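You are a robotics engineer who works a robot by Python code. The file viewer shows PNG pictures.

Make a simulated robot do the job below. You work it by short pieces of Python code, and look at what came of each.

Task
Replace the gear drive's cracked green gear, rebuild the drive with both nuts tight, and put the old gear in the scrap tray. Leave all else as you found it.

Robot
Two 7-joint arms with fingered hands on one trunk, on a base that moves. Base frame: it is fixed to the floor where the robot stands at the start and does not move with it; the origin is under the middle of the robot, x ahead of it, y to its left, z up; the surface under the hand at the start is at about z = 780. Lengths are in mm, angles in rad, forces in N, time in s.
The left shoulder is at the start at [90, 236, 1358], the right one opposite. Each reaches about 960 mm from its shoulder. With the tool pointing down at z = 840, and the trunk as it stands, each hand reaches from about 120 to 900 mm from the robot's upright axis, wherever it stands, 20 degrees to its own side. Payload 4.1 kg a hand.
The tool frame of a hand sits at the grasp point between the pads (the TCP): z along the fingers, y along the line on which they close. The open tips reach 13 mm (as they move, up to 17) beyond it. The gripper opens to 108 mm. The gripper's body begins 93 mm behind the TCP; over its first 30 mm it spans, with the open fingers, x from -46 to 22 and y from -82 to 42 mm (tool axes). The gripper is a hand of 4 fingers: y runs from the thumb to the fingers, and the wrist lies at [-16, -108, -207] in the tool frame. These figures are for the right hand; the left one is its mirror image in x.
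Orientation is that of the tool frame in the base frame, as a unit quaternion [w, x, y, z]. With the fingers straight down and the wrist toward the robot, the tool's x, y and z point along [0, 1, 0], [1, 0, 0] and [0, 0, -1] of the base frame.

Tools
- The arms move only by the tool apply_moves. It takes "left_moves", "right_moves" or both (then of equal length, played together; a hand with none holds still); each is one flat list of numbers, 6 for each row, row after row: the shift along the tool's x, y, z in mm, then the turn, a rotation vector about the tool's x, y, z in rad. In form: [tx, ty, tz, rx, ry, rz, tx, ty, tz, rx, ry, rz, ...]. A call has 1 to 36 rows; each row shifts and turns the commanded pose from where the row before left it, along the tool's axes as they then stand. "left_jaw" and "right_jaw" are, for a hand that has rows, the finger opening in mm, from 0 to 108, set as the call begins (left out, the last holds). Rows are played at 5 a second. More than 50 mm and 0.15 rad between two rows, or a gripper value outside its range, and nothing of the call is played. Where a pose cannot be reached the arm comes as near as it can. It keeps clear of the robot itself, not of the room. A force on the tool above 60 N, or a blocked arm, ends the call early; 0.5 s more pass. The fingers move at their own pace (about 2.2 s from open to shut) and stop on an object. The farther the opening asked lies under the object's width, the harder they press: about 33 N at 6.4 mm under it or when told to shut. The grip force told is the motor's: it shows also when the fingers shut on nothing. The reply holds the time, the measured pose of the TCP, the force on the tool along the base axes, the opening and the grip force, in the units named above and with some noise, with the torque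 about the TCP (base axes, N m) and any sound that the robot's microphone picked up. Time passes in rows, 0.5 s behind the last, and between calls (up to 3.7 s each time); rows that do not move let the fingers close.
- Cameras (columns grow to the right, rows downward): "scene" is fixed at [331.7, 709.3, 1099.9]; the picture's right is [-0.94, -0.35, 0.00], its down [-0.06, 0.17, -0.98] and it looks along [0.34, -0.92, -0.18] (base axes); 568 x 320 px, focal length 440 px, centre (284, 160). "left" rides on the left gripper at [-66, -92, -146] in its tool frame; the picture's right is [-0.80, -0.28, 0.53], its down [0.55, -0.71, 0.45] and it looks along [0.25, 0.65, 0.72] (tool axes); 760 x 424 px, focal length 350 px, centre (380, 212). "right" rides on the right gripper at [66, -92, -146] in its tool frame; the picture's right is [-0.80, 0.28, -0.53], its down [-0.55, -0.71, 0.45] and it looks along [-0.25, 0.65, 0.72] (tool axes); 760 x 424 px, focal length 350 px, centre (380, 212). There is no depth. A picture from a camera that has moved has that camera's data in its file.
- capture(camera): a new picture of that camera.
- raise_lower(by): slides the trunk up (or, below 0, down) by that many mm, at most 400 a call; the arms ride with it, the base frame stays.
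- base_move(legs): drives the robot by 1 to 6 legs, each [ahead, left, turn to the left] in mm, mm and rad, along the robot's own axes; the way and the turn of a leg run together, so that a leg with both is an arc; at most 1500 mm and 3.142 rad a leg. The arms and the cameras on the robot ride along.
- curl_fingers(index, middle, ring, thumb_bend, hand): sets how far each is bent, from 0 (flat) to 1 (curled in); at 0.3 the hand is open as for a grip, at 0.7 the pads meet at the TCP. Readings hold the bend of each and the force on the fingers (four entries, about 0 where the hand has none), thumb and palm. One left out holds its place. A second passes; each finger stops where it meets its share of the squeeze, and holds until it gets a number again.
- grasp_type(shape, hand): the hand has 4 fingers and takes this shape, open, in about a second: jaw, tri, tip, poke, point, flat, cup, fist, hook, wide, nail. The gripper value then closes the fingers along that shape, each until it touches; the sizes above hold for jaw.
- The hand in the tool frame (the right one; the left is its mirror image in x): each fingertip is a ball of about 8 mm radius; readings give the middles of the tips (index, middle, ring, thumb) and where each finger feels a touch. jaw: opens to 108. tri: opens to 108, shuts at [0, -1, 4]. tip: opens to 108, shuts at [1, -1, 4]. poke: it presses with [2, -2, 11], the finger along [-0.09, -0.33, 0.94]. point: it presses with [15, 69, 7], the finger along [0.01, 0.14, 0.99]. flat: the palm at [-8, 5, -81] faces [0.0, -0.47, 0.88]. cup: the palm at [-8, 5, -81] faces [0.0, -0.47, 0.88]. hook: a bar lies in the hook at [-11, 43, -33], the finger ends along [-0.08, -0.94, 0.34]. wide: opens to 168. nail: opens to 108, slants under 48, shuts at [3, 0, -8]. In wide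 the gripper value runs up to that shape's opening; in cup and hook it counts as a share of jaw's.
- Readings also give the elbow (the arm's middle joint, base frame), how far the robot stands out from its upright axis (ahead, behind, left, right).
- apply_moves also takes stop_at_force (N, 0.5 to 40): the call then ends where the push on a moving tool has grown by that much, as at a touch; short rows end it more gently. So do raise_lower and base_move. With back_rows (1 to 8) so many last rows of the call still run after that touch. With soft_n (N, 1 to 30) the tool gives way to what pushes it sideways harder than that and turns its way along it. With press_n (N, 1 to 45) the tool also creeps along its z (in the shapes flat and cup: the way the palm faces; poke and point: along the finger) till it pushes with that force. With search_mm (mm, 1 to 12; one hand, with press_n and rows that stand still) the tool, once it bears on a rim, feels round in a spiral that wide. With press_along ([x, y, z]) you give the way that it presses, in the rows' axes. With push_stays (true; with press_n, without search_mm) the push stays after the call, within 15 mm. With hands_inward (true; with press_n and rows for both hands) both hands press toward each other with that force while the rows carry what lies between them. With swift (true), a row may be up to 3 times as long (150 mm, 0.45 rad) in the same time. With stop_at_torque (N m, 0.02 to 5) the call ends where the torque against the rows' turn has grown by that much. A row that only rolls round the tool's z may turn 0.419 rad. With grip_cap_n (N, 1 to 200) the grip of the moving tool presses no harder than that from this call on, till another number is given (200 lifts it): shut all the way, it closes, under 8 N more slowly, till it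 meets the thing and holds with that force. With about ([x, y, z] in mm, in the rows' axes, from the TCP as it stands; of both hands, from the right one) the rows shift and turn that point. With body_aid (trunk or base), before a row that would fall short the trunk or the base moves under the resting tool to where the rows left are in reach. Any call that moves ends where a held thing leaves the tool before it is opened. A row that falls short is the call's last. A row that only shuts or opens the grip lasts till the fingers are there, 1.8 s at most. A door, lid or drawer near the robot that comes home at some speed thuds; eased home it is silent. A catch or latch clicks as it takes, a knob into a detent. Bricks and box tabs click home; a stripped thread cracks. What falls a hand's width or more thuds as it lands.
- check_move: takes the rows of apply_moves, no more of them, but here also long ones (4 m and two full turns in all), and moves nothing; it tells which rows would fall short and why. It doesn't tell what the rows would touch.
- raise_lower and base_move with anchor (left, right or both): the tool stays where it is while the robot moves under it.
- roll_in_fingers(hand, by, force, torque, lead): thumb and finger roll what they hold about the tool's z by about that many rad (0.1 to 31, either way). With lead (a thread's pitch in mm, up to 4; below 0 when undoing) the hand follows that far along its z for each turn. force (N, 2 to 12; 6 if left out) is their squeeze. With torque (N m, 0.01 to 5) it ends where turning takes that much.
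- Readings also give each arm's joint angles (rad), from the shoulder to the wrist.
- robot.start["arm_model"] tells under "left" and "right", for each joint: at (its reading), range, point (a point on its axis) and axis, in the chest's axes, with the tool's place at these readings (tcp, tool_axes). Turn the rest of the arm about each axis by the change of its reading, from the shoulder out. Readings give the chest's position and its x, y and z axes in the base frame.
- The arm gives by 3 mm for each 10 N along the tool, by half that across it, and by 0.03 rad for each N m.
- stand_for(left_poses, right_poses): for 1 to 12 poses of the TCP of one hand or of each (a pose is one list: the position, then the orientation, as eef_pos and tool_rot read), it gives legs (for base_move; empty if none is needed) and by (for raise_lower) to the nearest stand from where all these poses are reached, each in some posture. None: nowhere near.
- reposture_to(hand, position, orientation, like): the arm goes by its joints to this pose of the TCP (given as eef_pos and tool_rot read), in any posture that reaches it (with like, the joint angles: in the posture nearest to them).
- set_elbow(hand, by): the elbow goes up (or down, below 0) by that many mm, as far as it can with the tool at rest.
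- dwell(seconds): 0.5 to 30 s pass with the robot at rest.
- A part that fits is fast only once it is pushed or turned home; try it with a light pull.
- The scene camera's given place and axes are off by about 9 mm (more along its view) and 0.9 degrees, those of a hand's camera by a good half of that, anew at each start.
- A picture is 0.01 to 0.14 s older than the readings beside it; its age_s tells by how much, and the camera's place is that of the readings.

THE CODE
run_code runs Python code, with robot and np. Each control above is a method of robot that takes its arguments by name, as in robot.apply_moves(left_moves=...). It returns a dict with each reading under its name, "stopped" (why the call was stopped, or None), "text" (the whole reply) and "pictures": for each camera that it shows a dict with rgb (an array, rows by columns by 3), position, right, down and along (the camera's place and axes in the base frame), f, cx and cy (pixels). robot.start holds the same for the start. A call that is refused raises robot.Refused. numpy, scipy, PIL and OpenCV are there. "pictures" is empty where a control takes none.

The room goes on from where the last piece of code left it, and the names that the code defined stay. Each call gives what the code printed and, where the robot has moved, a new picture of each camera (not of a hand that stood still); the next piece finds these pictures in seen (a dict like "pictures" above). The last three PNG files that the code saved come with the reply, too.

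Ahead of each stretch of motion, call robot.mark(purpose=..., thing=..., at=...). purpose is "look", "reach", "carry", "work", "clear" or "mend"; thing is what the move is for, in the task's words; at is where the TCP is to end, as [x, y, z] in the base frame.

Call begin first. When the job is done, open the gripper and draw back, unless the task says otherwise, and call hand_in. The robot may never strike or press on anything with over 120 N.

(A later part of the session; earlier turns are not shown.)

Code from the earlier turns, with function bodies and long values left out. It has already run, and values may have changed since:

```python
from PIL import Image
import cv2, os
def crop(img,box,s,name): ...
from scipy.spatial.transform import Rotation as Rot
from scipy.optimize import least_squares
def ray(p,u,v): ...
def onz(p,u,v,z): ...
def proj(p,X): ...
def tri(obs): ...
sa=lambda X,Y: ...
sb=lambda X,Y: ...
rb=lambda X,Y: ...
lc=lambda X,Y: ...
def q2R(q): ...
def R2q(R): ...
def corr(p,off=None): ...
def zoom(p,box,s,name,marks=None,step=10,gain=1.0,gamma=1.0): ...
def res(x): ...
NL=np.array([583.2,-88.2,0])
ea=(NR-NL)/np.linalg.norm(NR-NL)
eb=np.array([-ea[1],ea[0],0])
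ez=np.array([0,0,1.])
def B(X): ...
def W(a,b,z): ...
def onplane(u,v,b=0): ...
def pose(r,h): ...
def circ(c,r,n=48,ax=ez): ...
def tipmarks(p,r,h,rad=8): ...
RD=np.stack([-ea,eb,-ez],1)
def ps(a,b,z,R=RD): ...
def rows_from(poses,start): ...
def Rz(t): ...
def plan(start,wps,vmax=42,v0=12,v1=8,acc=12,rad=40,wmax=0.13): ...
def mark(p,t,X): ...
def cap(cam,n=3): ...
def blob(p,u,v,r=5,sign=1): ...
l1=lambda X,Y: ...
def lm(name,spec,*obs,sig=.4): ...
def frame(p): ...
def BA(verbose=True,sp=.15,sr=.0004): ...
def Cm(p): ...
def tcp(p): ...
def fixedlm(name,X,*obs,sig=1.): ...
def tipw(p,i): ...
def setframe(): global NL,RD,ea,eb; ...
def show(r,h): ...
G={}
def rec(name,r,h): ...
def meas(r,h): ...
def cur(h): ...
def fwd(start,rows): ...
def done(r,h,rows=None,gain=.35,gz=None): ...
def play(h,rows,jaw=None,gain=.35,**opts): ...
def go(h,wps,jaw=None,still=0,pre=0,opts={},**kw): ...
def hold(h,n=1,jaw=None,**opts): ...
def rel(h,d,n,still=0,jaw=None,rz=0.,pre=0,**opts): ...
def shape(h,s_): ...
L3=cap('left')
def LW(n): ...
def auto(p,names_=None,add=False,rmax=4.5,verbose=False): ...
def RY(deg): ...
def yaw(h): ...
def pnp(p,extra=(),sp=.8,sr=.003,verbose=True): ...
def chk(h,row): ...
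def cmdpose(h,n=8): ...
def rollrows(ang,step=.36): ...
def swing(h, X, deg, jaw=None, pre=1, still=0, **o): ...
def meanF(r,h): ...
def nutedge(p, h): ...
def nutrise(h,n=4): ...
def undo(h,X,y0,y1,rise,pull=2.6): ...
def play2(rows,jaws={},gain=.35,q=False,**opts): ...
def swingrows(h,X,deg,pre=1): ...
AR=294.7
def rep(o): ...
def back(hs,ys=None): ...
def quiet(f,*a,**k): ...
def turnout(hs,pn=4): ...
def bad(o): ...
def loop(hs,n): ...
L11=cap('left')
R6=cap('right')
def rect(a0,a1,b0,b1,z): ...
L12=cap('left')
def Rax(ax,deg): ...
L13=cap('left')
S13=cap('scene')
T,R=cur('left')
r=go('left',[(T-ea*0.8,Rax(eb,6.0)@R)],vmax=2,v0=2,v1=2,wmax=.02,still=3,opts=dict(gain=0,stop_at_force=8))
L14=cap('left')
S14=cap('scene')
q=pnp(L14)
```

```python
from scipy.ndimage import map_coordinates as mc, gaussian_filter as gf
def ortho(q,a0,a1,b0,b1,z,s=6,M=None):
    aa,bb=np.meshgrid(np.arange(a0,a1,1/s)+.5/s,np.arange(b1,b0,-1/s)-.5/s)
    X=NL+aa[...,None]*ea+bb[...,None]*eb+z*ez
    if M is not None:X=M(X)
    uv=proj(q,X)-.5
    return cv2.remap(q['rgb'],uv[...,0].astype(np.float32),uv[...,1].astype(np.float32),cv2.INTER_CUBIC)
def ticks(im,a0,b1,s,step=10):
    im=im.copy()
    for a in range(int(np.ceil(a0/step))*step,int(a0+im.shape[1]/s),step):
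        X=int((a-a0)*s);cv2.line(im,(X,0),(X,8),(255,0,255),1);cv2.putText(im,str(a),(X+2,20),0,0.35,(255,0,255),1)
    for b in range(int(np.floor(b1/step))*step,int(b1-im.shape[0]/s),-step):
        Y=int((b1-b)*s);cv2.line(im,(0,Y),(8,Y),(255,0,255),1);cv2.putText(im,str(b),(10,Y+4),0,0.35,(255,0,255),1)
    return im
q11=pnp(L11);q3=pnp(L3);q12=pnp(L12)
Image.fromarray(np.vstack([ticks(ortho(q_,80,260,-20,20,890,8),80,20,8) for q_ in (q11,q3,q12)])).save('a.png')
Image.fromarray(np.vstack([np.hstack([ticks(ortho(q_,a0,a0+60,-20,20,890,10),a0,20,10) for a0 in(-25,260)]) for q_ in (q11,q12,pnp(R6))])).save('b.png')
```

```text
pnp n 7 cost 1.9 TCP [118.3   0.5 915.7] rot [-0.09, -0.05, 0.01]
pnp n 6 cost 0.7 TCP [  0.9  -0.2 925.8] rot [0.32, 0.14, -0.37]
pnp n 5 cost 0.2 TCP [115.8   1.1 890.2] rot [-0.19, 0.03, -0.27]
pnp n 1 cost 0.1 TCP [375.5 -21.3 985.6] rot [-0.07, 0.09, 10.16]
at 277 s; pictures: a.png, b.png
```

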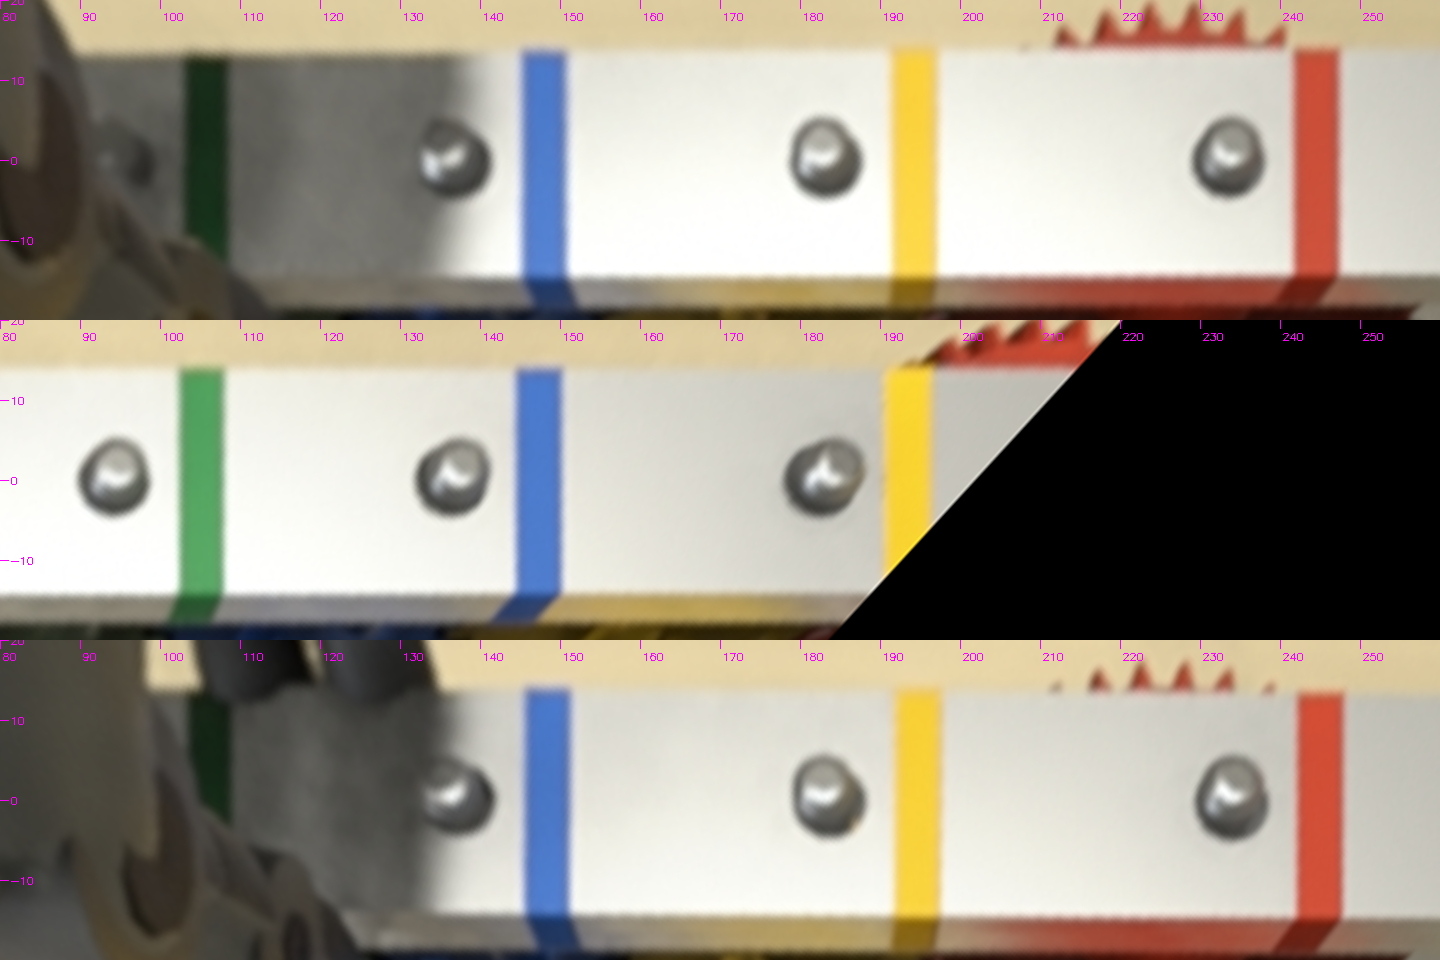

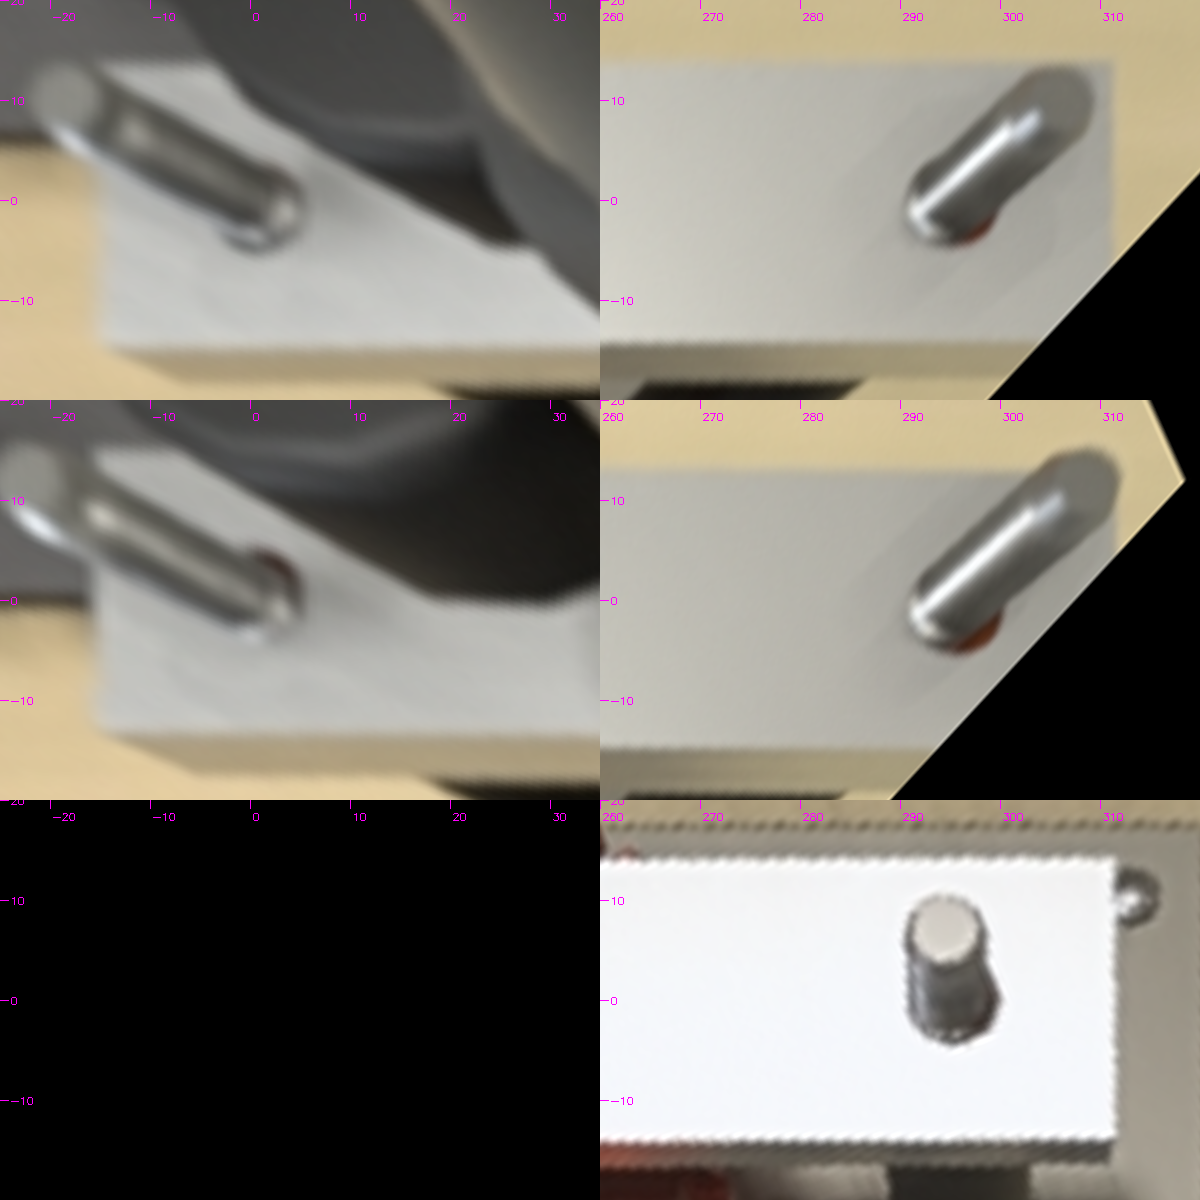

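```python
AG,ABL,AY,ARD=94.4,136.7,183.0,233.1;AI=56.3
ZB=890.;TB=7.
def seg(p0,p1,n): 
    p0=np.array(p0,float);p1=np.array(p1,float);t=np.linspace(0,1,n)[:,None];d=(p1-p0)/np.linalg.norm(p1-p0)
    return [(p,d) for p in p0+t*(p1-p0)]
def ring(a,r,n=14,z=0):return [(np.array([a+r*np.cos(t),r*np.sin(t),z]),np.array([-np.sin(t),np.cos(t),0])) for t in np.linspace(0,2*np.pi,n,endpoint=False)]
def barmodel(parts):
    E=[]
    if 'R' in parts:
        E+=seg((152,14,0),(300,14,0),36)+seg((152,-14,0),(300,-14,0),36)
        for a in (ABL,AY,ARD):
            for d in(8.4,13.6):E+=seg((a+d,-11,0),(a+d,11,0),7)
    if 'L' in parts:E+=seg((-13,-14,0),(25,-14,0),10)+seg((-16,-12,0),(-16,4,0),7)
    if 'E' in parts:E+=seg((310.7,-11,0),(310.7,11,0),8)
    if 'H' in parts:
        for a in (AY,ARD):E+=ring(a,4.5)
    return np.array([e[0] for e in E]),np.array([e[1] for e in E])
Bm=lambda:np.stack([ea,eb,ez],1)
def barW(x,Pb):
    # x: shift of the point a=100 on the top face (a,b,z), then turn about a,b,z in degrees
    Rb=Rot.from_rotvec(np.radians(x[3:])).as_matrix()
    return NL+((np.asarray(Pb,float)-[100,0,0])@Rb.T+[100,0,ZB]+x[:3])@Bm().T
def edges(q,X,X2,k):
    u=proj(q,X);t=proj(q,X2)-u;t/=np.linalg.norm(t,axis=1)[:,None];n=np.stack([-t[:,1],t[:,0]],1)
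    s_=np.arange(-k-1,k+1.01,.25);im=q.setdefault('sm',gf(q['rgb'].astype(float),(.6,.6,0)))
    prof=0
    for dt in(-1.5,0,1.5):
        pp=u[:,None]+s_[None,:,None]*n[:,None]+dt*t[:,None]-.5
        prof=prof+np.stack([mc(im[...,c],[pp[...,1],pp[...,0]],order=1,mode='nearest') for c in range(3)],-1)/3
    g=np.linalg.norm(prof[:,8:]-prof[:,:-8],axis=2);sc=s_[4:-4]
    gw=g*np.exp(-.5*(sc/(k*1.2))**2);j=np.clip(gw.argmax(1),1,len(sc)-2);i=np.arange(len(j))
    a,b,c=g[i,j-1],g[i,j],g[i,j+1];off=np.clip(.5*(a-c)/np.minimum(a-2*b+c,-1e-6),-1,1)
    ok=(b>12)&(u[:,0]>3)&(u[:,0]<q['rgb'].shape[1]-3)&(u[:,1]>3)&(u[:,1]<q['rgb'].shape[0]-3)
    return u+(sc[j]+off*.25)[:,None]*n,n,ok
def fitbar(views,x0,ks=(8,5,3,2,2),pri=(3,3,3,2,3,3),name=None):
    x=np.array(x0,float);x0=x.copy();ms=[barmodel(p_) for q,p_ in views]
    for k in ks:
        D=[edges(q,barW(x,m[0]),barW(x,m[0]+m[1]),k) for (q,_),m in zip(views,ms)]
        f=lambda x:np.r_[np.concatenate([(((proj(q,barW(x,m[0]))-d[0])*d[1]).sum(1))[d[2]]/.5 for (q,_),m,d in zip(views,ms,D)]),(x-x0)/np.array(pri)]
        s_=least_squares(f,x,loss='cauchy');x=s_.x
    sd=np.sqrt(np.diag(np.linalg.inv(s_.jac.T@s_.jac)))
    print('bar',np.round(x,2).tolist(),'sd',np.round(sd,2).tolist(),'med',np.median(np.abs(s_.fun)).round(2),len(s_.fun))
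    print('   hole offsets',{n:(B(barW(x,[a,0,-TB]))-[a,0,ZB-TB]).round(1).tolist() for n,a in dict(L=0,i=AI,g=AG,b=ABL,y=AY,r=ARD,R=AR).items()})
    return x
def barmarks(q,x):
    o=[proj(q,barW(x,[(-16,-14,z),(310.7,-14,z),(310.7,14,z),(-16,14,z),(-16,-14,z)])) for z in(0,-TB)]
    return o+[proj(q,barW(x,[e[0] for e in ring(a,4.5,24)])) for a in (0,AG,ABL,AY,ARD,AR)]
fitbar([(q11,'RLE')],np.zeros(6),ks=(3,2,2));fitbar([(q12,'RL')],np.zeros(6),ks=(3,2,2))
q14=pnp(L14);R8=cap('right');qr=pnp(R8)
x=fitbar([(q14,'RLH'),(qr,'REH')],[-.5,-1,11.5,0,-6.5,-.5])
zoom(q14,(200,0,760,424),2.5,'a.png',barmarks(q14,x),step=20);zoom(qr,(0,100,300,340),4,'b.png',barmarks(qr,x),step=20)
```

```text
bar [0.35, -0.64, 0.02, 0.74, -0.08, 0.07] sd [0.09, 0.1, 0.15, 0.3, 0.06, 0.04] med 0.37 143
   hole offsets {'L': [0.4, -0.7, -0.1], 'i': [0.4, -0.6, -0.0], 'g': [0.4, -0.6, 0.0], 'b': [0.4, -0.5, 0.1], 'y': [0.4, -0.5, 0.1], 'r': [0.4, -0.4, 0.2], 'R': [0.4, -0.3, 0.3]}
bar [0.77, -0.26, 0.44, -0.05, -0.07, -0.37] sd [0.1, 0.12, 0.15, 0.29, 0.09, 0.06] med 0.38 133
   hole offsets {'L': [0.8, 0.4, 0.3], 'i': [0.8, 0.0, 0.4], 'g': [0.8, -0.2, 0.4], 'b': [0.8, -0.5, 0.5], 'y': [0.8, -0.8, 0.5], 'r': [0.8, -1.1, 0.6], 'R': [0.8, -1.5, 0.7]}
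pnp n 6 cost 0.3 TCP [114.8   0.1 904.1] rot [-0.1, 3.94, -0.03]
pnp n 1 cost 0.1 TCP [375.5 -21.3 985.5] rot [-0.06, 0.07, 10.16]
bar [-0.66, -0.57, 11.64, -1.58, -6.0, -0.83] sd [0.04, 0.12, 0.15, 0.18, 0.07, 0.05] med 0.27 247
   hole offsets {'L': [0.6, 0.5, 1.2], 'i': [0.3, -0.2, 7.1], 'g': [0.1, -0.7, 11.1], 'b': [-0.1, -1.2, 15.5], 'y': [-0.4, -1.8, 20.4], 'r': [-0.7, -2.5, 25.6], 'R': [-1.0, -3.3, 32.1]}
at 277 s; pictures: a.png, b.png
```

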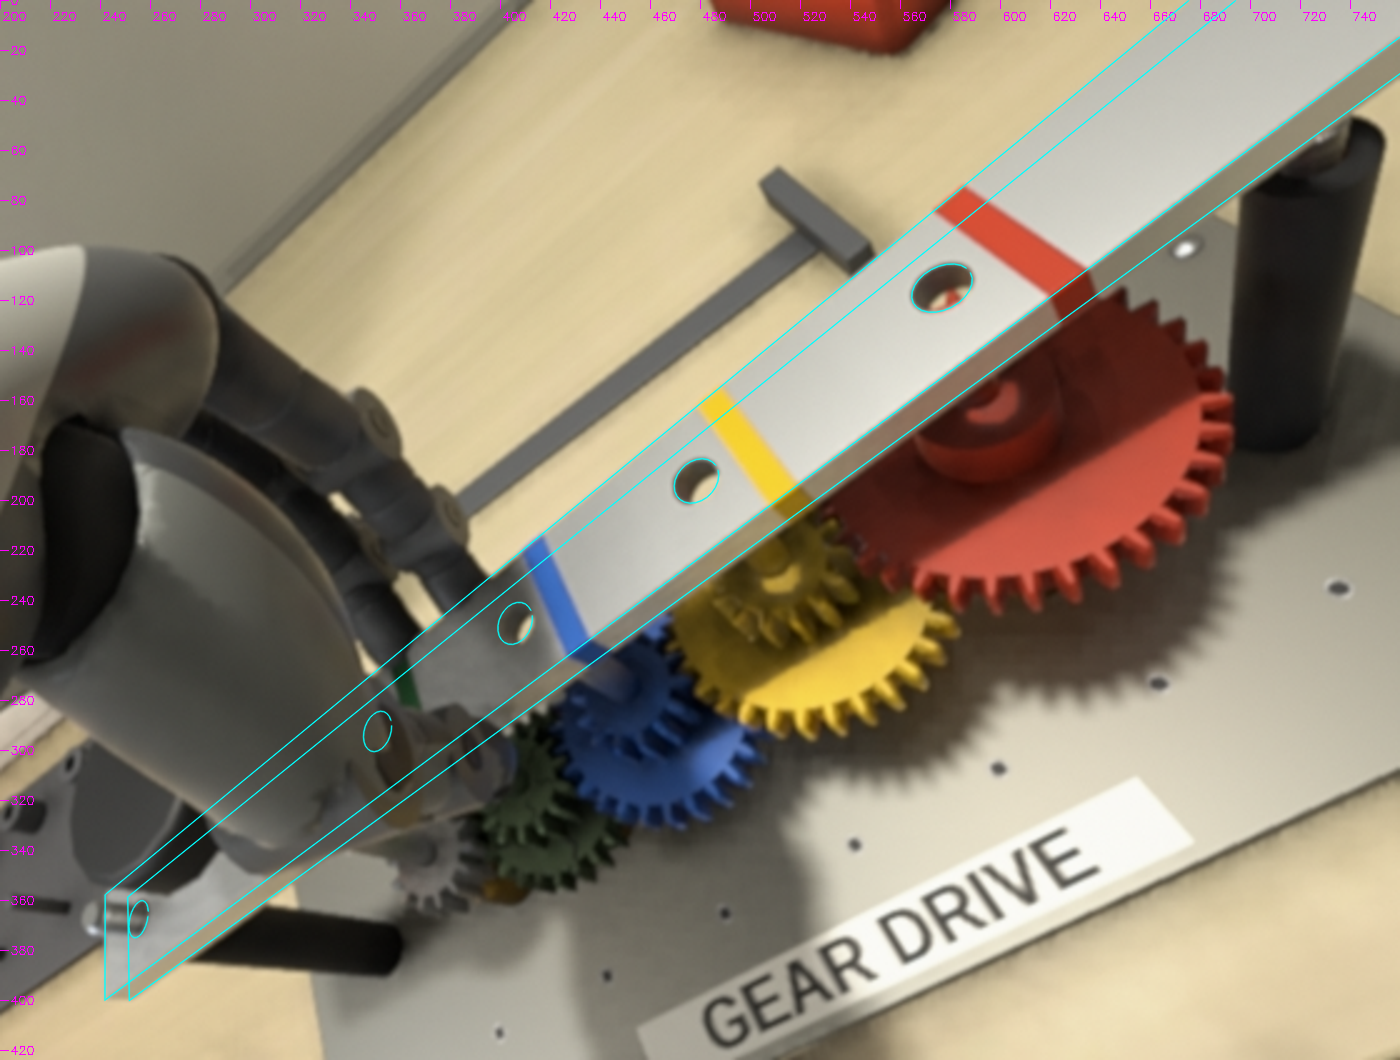

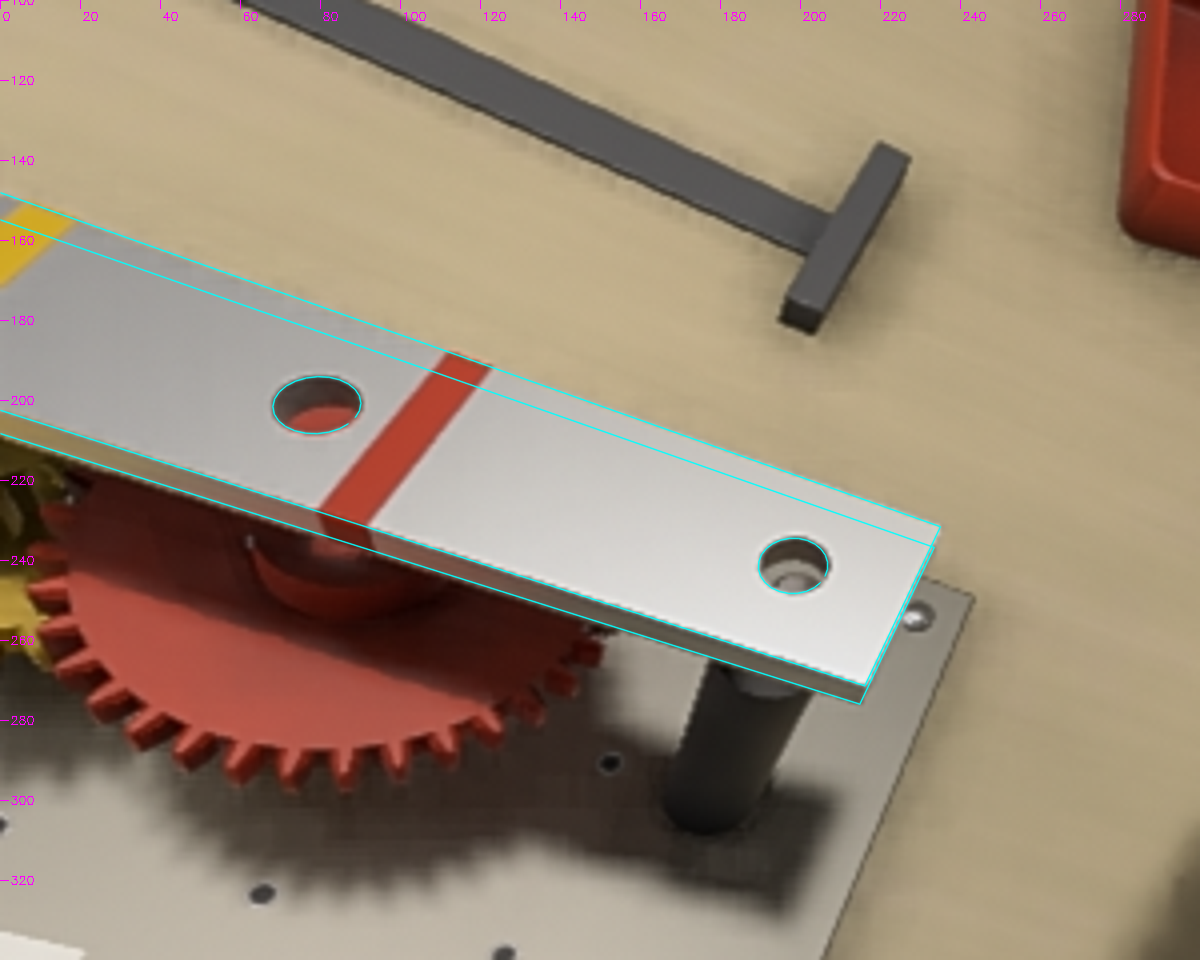

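```python
TB=6.5
def barnow(x0,parts=('RLH','REH'),ks=(8,5,3,2,2)):
    global qL,qR
    qL=pnp(cap('left'));V=[(qL,parts[0])]
    if parts[1]: qR=pnp(cap('right'),verbose=False);V.append((qR,parts[1]))
    return fitbar(V,x0,ks)
mark('mend','top bar',W(116,0,889.5))
T,R=cur('left')
r=go('left',[(T+eb*1.0-ez*2.5,Rax(ez,3)@R)],vmax=2,v0=2,v1=2,wmax=.02,still=1,opts=dict(gain=0,stop_at_force=6))
x=barnow(x+[0,.8,-2.2,0,1.2,.5])
```

```text
t=278.1 left est=[115.6   0.9 901.7] pred=[115.6   0.9 901.7] read=[118.    3.4 899.9] cam=[116.3   2.3 901.7] rot=[-0.2  4.  -2.2]
   Fabz=[ 0.3  2.1 -1.6] Mabz=[0.05, -0.09, -0.28] w=18.8 g=33.2 stop=None
   tips [[-8.2, 17.3, 4.2], [14.0, 18.0, 4.3], [26.9, -5.7, -71.4], [0.6, -19.3, 2.7]] ff [15.4, 15.8, 0.0, 0.0, 28.7, 0.1]
   > left_touch: [[-6.8, 12.2, 3.3], [14.8, 13.2, 3.6], -, [1.6, -15.7, 3.5]]
   > stops so far: 1
pnp n 6 cost 0.2 TCP [116.4   2.3 901.9] rot [-0.25, 3.99, -2.26]
bar [-1.03, 0.33, 10.15, 0.56, -4.23, 0.79] sd [0.04, 0.09, 0.1, 0.2, 0.05, 0.04] med 0.26 249
   hole offsets {'L': [-0.3, -1.0, 2.8], 'i': [-0.4, -0.2, 6.9], 'g': [-0.5, 0.3, 9.8], 'b': [-0.7, 0.9, 12.9], 'y': [-0.8, 1.5, 16.3], 'r': [-0.9, 2.2, 20.0], 'R': [-1.1, 3.0, 24.5]}
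at 278 s; pictures: scene
```

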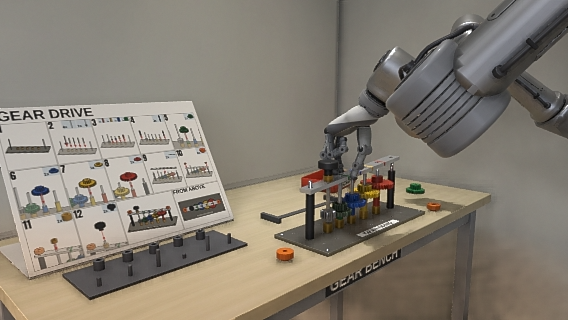

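```python
T,R=cur('left')
r=go('left',[(T-eb*0.7+ea*.3,Rax(ez,-1.6)@R)],vmax=2,v0=2,v1=2,wmax=.02,still=2,opts=dict(gain=0,stop_at_force=6));print(meanF(r,'left'))
x=barnow(x+[0,-.3,0,0,0,-.5])
```

```text
t=279.4 left est=[115.9   0.2 901.7] pred=[115.9   0.2 901.7] read=[116.5  -0.3 900.6] cam=[116.4  -0.5 901.9] rot=[-0.1  4.  -1.7]
   Fabz=[-2.   0.8 -1. ] Mabz=[0.02, -0.02, 0.15] w=17.3 g=33.1 stop=None
   tips [[-10.2, 16.1, 4.3], [4.3, 17.6, 4.1], [26.9, -5.7, -71.4], [0.6, -19.3, 2.7]] ff [15.4, 16.8, 0.0, 0.0, 33.2, 0.1]
   > left_touch: [[-9.8, 12.0, 4.4], [5.6, 11.7, 4.3], -, [1.2, -15.7, 3.5]]
   > stops so far: 1
[-0.6 -0.3 -1.3]
pnp n 7 cost 0.9 TCP [115.7   0.2 902.2] rot [-0.16, 4.07, -1.68]
bar [-0.42, -1.62, 10.03, -1.05, -5.29, -1.33] sd [0.04, 0.1, 0.11, 0.19, 0.05, 0.04] med 0.32 246
   hole offsets {'L': [0.6, 0.5, 0.8], 'i': [0.4, -0.8, 6.0], 'g': [0.2, -1.6, 9.5], 'b': [0.0, -2.6, 13.4], 'y': [-0.2, -3.6, 17.7], 'r': [-0.4, -4.7, 22.4], 'R': [-0.7, -6.1, 28.0]}
at 279 s; pictures: scene
```

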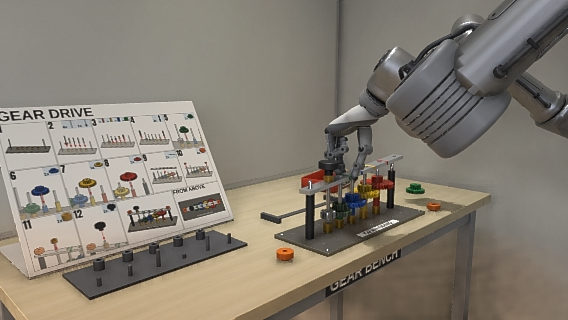

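```python
r=hold('left',4,grip_cap_n=14,gain=0);print(meanF(r,'left'))
x=barnow(x+[0,.3,0,0,0,.5])
```

```text
t=280.7 left est=[115.9   0.2 901.7] pred=[115.9   0.2 901.7] read=[117.7  -0.2 900.8] cam=[117.1   0.2 902.7] rot=[-0.2  4.  -1.4]
   Fabz=[-0.2  0.5 -1.5] Mabz=[0.04, -0.02, -0.04] w=20.4 g=14.7 stop=None
   tips [[-9.1, 17.0, 3.6], [9.1, 16.3, 3.1], [26.9, -5.7, -71.4], [0.8, -19.4, 2.1]] ff [6.4, 7.1, 0.0, 0.1, 13.2, 0.1]
   > left_touch: [[-8.6, 12.5, 4.0], [8.9, 10.9, 3.6], -, [0.2, -16.2, 2.4]]
   > stops so far: 1
[-0.6  0.4 -1.3]
pnp n 6 cost 0.7 TCP [116.4   0.6 902.5] rot [-0.28, 4.08, -1.46]
bar [-0.8, -1.65, 9.85, -0.11, -5.1, -0.3] sd [0.04, 0.09, 0.1, 0.2, 0.04, 0.04] med 0.35 247
   hole offsets {'L': [0.2, -1.1, 1.0], 'i': [-0.0, -1.4, 6.0], 'g': [-0.2, -1.6, 9.4], 'b': [-0.4, -1.9, 13.1], 'y': [-0.5, -2.1, 17.3], 'r': [-0.7, -2.3, 21.7], 'R': [-1.0, -2.7, 27.2]}
at 281 s; pictures: scene, left
```

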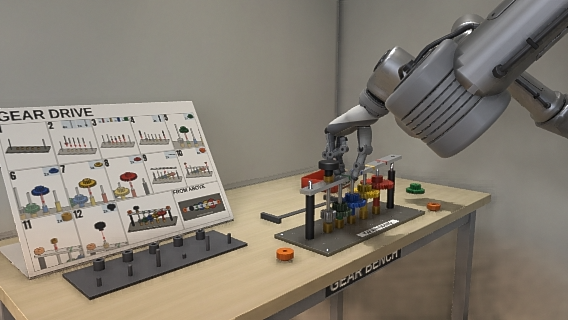

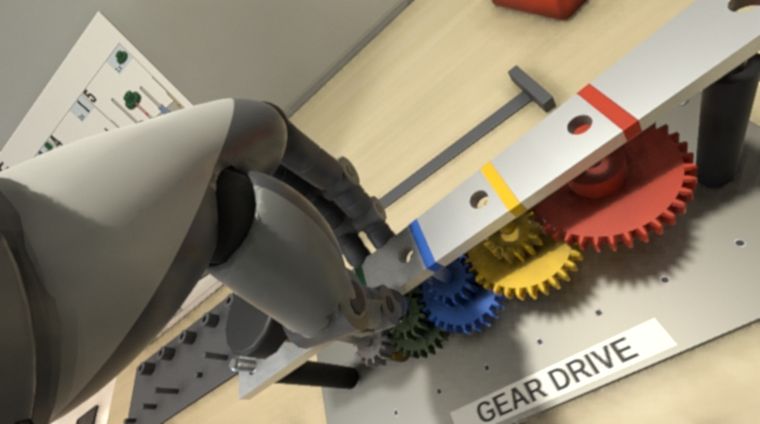

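```python
T,R=cur('left')
r=go('left',[(T+eb*1.6-ez*1.0,Rax(ez,.2)@R)],vmax=2,v0=2,v1=2,wmax=.02,still=2,opts=dict(gain=0,stop_at_force=6));print(meanF(r,'left'))
x=barnow(x+[0,1.3,-1,0,0.4,.2])
```

```text
t=281.8 left est=[115.9   1.8 900.7] pred=[115.9   1.8 900.7] read=[116.1   1.9 900.2] cam=[115.7   2.1 901. ] rot=[-0.1  4.  -1.5]
   Fabz=[ 0.6 -0.7 -0.5] Mabz=[0.02, -0.02, -0.06] w=20.5 g=13.8 stop=None
   tips [[-9.1, 17.0, 3.6], [10.2, 16.7, 3.7], [26.9, -5.7, -71.4], [0.8, -19.4, 2.1]] ff [5.6, 7.2, 0.0, 0.0, 12.4, 0.0]
   > left_touch: [[-8.6, 11.6, 4.9], [11.0, 12.5, 4.2], -, [1.5, -15.8, 3.2]]
   > stops so far: 1
[ 0.3  0.4 -1.2]
pnp n 6 cost 0.4 TCP [115.9   2.2 901.5] rot [-0.1, 4.08, -1.5]
bar [-1.24, -0.22, 9.07, -1.0, -4.81, 0.23] sd [0.04, 0.09, 0.1, 0.18, 0.05, 0.04] med 0.25 249
   hole offsets {'L': [-0.3, -0.8, 0.7], 'i': [-0.5, -0.5, 5.4], 'g': [-0.7, -0.4, 8.6], 'b': [-0.8, -0.2, 12.2], 'y': [-1.0, 0.1, 16.1], 'r': [-1.2, 0.3, 20.3], 'R': [-1.4, 0.6, 25.4]}
at 282 s; pictures: scene
```

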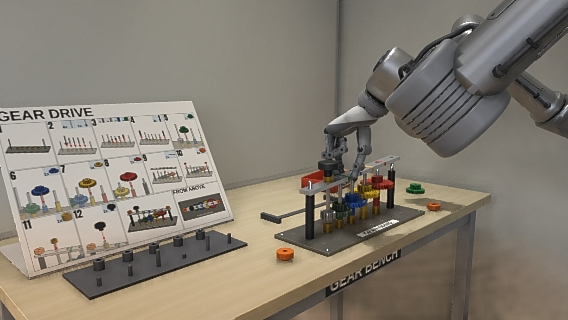

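```python
T,R=cur('left')
r=go('left',[(T+ea*.8-ez*2,R,1),(T+ea*.6-ez*6,Rax(eb,-1)@R,1),(T+ea*.4-eb*.5-ez*11,Rax(ez,-.5)@Rax(eb,-4)@R)],vmax=1.5,v0=1.5,v1=1.5,wmax=.02,still=2,opts=dict(gain=0,stop_at_force=5));print(meanF(r,'left'))
x=barnow([0,0,0.5,0,-.2,0],parts=('RL','RE'))
S15=cap('scene');zoom(S15,(295,130,405,240),11,'b.png',gamma=.7)
```

```text
t=284.3 left est=[116.3   1.3 889.7] pred=[116.3   1.3 889.7] read=[117.1   1.7 889.5] cam=[117.4   1.1 890.3] rot=[ 0.3  0.3 -1.1]
   Fabz=[0.3 0.6 1.6] Mabz=[0.01, 0.05, -0.01] w=21.4 g=13.6 stop=None
   tips [[-9.1, 17.0, 3.6], [10.2, 16.7, 3.7], [26.9, -5.7, -71.4], [0.8, -19.4, 2.1]] ff [5.0, 8.4, 0.1, 0.0, 13.2, 0.1]
   > left_touch: [[-9.5, 12.4, 4.0], [10.1, 12.4, 4.1], -, [0.8, -15.9, 3.1]]
   > stops so far: 1
[-0.3  0.5  1.9]
pnp n 6 cost 1.1 TCP [116.7   2.  890.8] rot [0.1, 0.37, -1.18]
bar [-0.25, -0.29, 0.16, -1.37, 0.18, 0.27] sd [0.05, 0.08, 0.1, 0.21, 0.05, 0.04] med 0.3 216
   hole offsets {'L': [-0.3, -0.9, 0.5], 'i': [-0.3, -0.6, 0.3], 'g': [-0.3, -0.5, 0.2], 'b': [-0.3, -0.3, 0.0], 'y': [-0.3, -0.1, -0.1], 'r': [-0.3, 0.2, -0.3], 'R': [-0.3, 0.5, -0.5]}
at 284 s; pictures: scene, left, b.png
```

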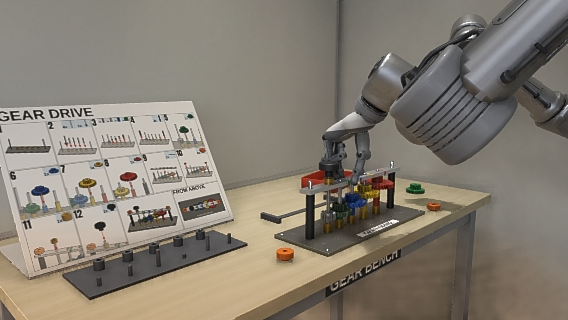

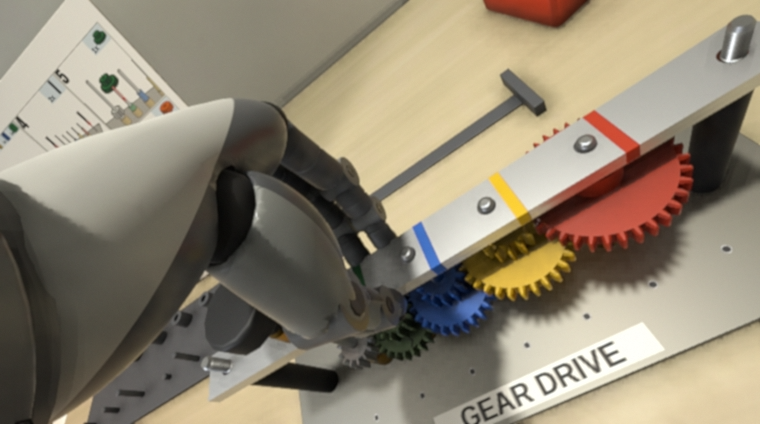

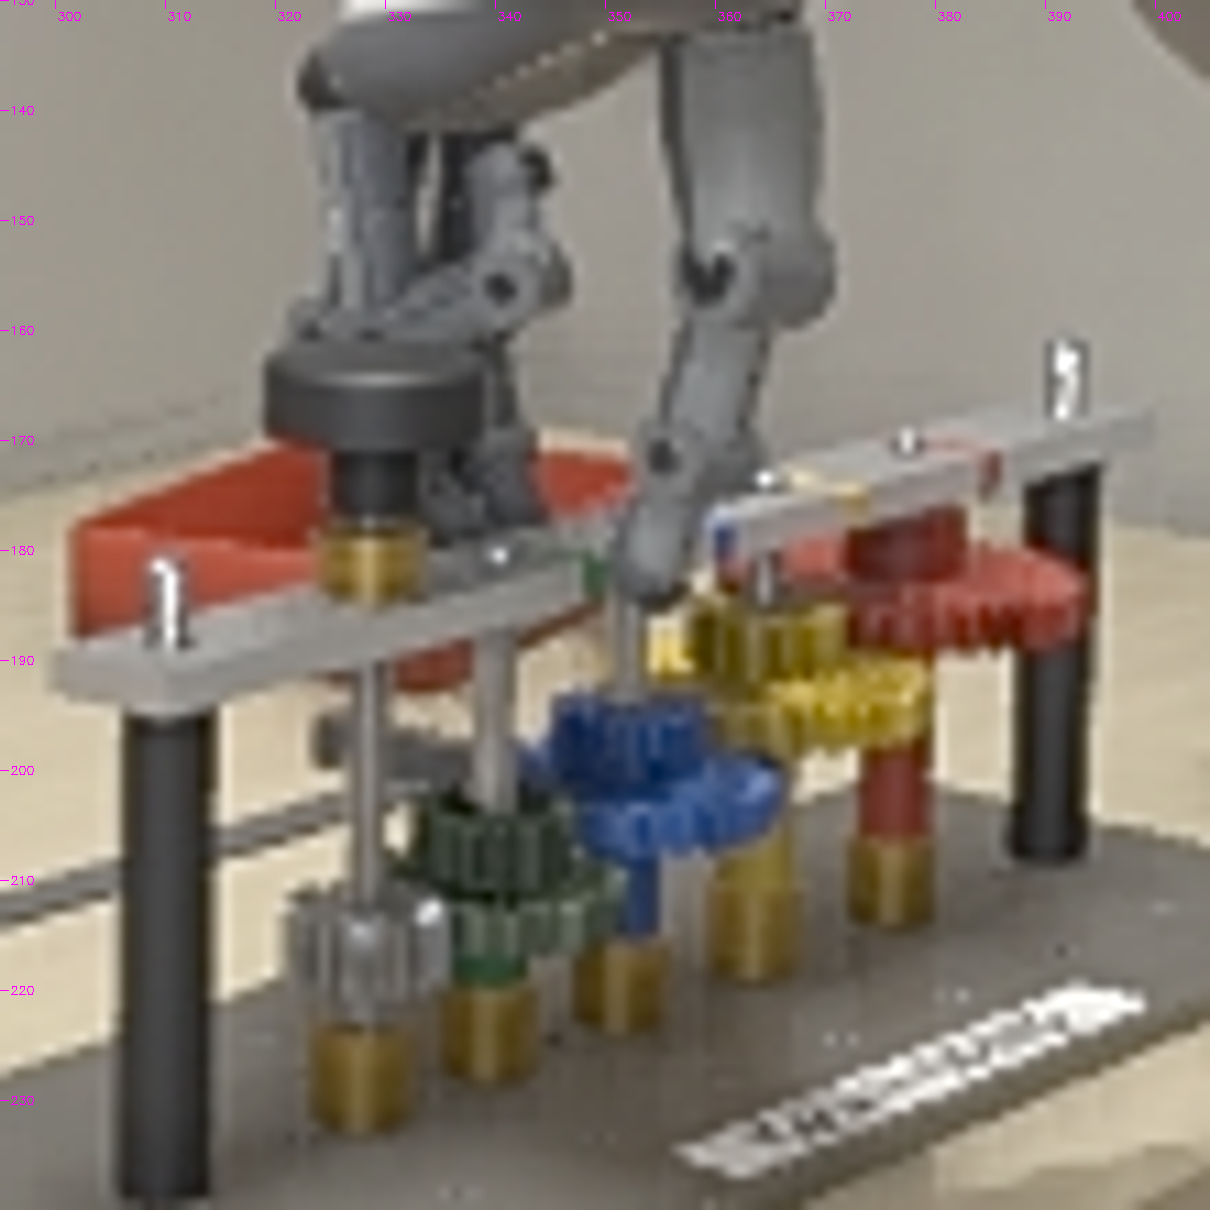

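```python
AB_=88.
mark('mend','top bar',W(AB_,0,889.5))
r=go('left',[(W(116,0,912),RD)],jaw=50,pre=1,vmax=12,v0=8,v1=6)
r=shape('left','jaw')
r=go('left',[(W(AB_+3,0,908),RD,12),(W(AB_,-.3,898),RD)],jaw=62,vmax=12,v0=8,v1=4,still=1)
L16=cap('left');S16=cap('scene');q=pnp(L16)
zoom(S16,(295,130,405,240),11,'b.png',gamma=.7)
```

```text
t=286.7 left est=[116.2   0.3 912. ] pred=[116.  -0. 912.] read=[116.6   0.9 910.8] cam=[116.4   0.8 913.1] rot=[ 0.1  0.  -0.2]
   Fabz=[ 0.  -0.5 -0.1] Mabz=[0.03, -0.01, -0.02] w=49.4 g=0.1 stop=None
   tips [[-8.8, 32.2, 5.2], [10.5, 32.8, 3.9], [26.5, -7.3, -59.8], [3.0, -34.1, 3.2]] ff [0.0, 0.0, 0.0, 0.1, 0.0, 0.0]
   > stops so far: 1
t=287.6 left est=[116.3   0.6 911.9] pred=[116.2   0.3 912. ] read=[116.6   1.2 910.5] cam=[116.3   1.1 912.9] rot=[ 0.1  0.  -0.2]
   Fabz=[ 0.4 -0.1 -0.8] Mabz=[-0.0, 0.01, 0.05] w=104.6 g=0.0 stop=None
   tips [[-8.5, 57.8, 4.6], [9.0, 61.6, 4.6], [28.1, 52.0, 1.7], [6.6, -60.8, 2.0]] ff [0.1, 0.0, 0.1, 0.0, 0.1, 0.0]
   > stops so far: 1
t=289.1 left est=[ 87.8  -0.1 897.8] pred=[ 88.   -0.3 898. ] read=[ 88.1  -0.1 896.9] cam=[ 86.5   0.4 898.2] rot=[0.1 0.1 0.3]
   Fabz=[ 0.5 -0.3  0.6] Mabz=[-0.01, -0.0, 0.0] w=63.4 g=0.2 stop=None
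   tips [[-7.3, 40.1, 5.4], [9.1, 37.3, 5.2], [27.6, 39.5, 0.1], [4.1, -38.4, 2.1]] ff [0.0, 0.0, 0.0, 0.0, 0.1, 0.1]
   > stops so far: 1
pnp n 5 cost 1.0 TCP [ 87.4   0.2 898.7] rot [0.09, -0.07, 0.29]
at 289 s; pictures: scene, left, b.png
```

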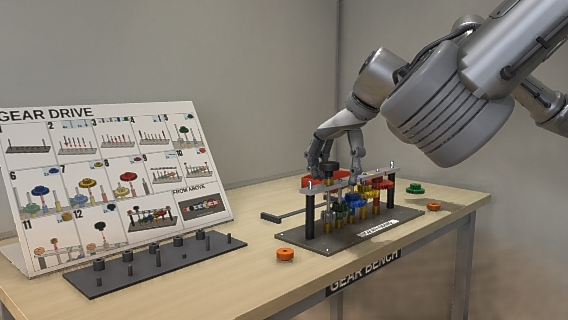

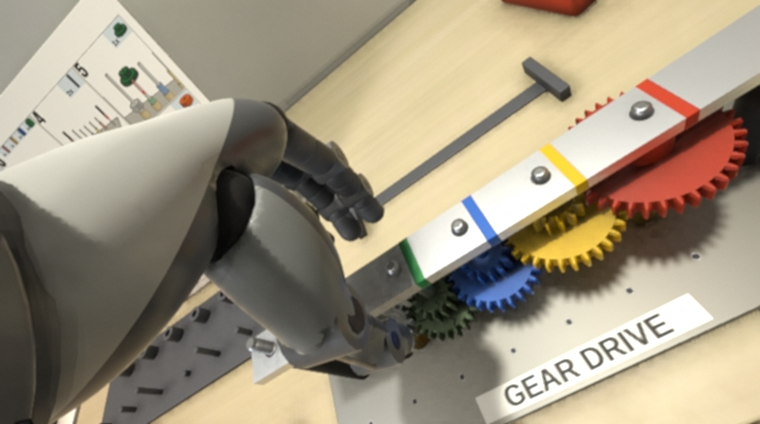

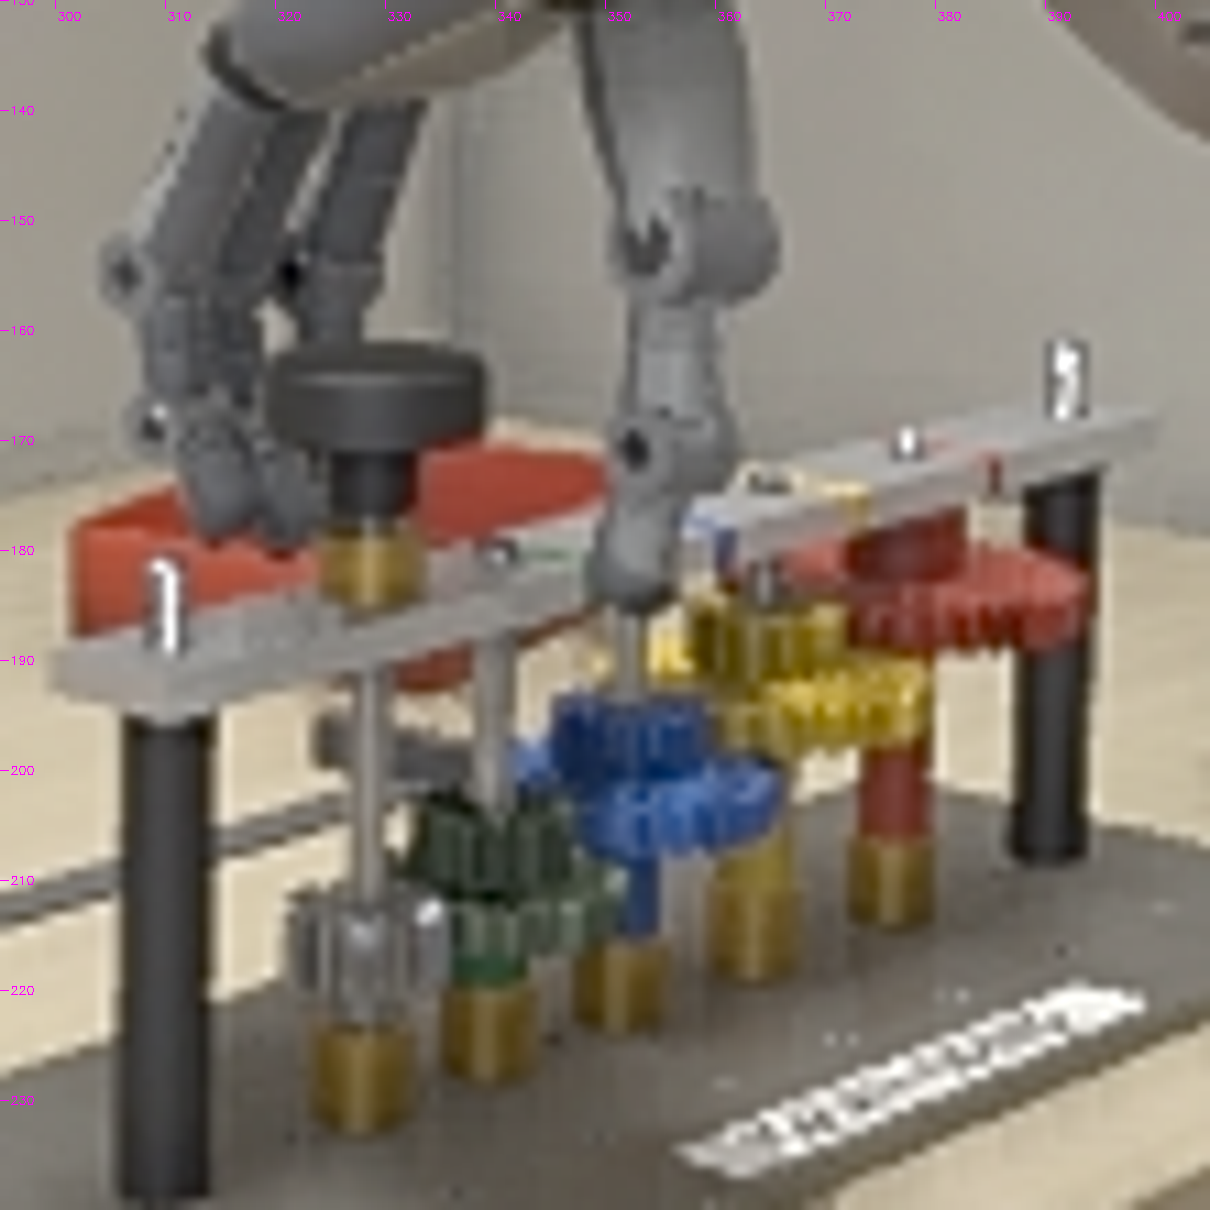

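```python
r=go('left',[(W(AB_+.5,0.3,889.3),RD)],jaw=46,vmax=4,v0=4,v1=3,opts=dict(stop_at_force=4,grip_cap_n=16))
r=done(robot.curl_fingers(hand='left',index=.72,middle=.72,thumb_bend=.72),'left',gain=0)
print(r['left_bend'])
x=barnow(np.zeros(6),parts=('RL','RE'),ks=(3,2,2))
S16=cap('scene');zoom(S16,(295,130,405,240),11,'b.png',gamma=.7)
```

```text
t=290.2 left est=[ 88.5   0.2 889.2] pred=[ 88.5   0.3 889.3] read=[ 88.5   1.2 887.9] cam=[ 88.7  -0.9 890.1] rot=[0.1 0.1 0.3]
   Fabz=[-0.1 -0.4  0.5] Mabz=[0.01, -0.0, 0.01] w=46.6 g=0.0 stop=None
   tips [[-8.1, 30.5, 5.2], [9.6, 29.9, 4.0], [28.5, 32.2, -0.6], [3.4, -32.4, 3.1]] ff [0.1, 0.0, 0.0, 0.0, 0.1, 0.0]
   > stops so far: 1
t=291.5 left est=[ 88.5   0.2 889.2] pred=[ 88.5   0.2 889.2] read=[ 88.8  -0.4 890.3] cam=[ 88.4  -0.7 891.6] rot=[0.1 0.  0.2]
   Fabz=[ 0.1 -3.5  2.1] Mabz=[-0.04, 0.01, 0.02] w=26.1 g=9.5 stop=None
   tips [[-11.0, 21.4, 6.4], [9.8, 20.8, 6.8], [28.5, 32.2, -0.6], [1.2, -18.2, 4.5]] ff [4.1, 4.3, 0.0, 0.0, 11.7, 0.1]
   > left_touch: [[-11.3, 16.2, 6.2], [9.4, 16.6, 6.3], -, [1.3, -11.5, 5.3]]
   > stops so far: 1
[0.58, 0.59, 0.53, 0.67]
pnp n 6 cost 0.3 TCP [ 88.4  -0.6 891.2] rot [0.06, -0.03, 0.23]
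bar [-0.2, 0.72, 0.05, 0.56, 0.01, 0.02] sd [0.06, 0.09, 0.11, 0.23, 0.06, 0.04] med 0.28 208
   hole offsets {'L': [-0.2, 0.7, 0.1], 'i': [-0.2, 0.8, 0.1], 'g': [-0.2, 0.8, 0.0], 'b': [-0.2, 0.8, 0.0], 'y': [-0.2, 0.8, 0.0], 'r': [-0.2, 0.8, 0.0], 'R': [-0.2, 0.9, 0.0]}
at 292 s; pictures: scene, left, b.png
```

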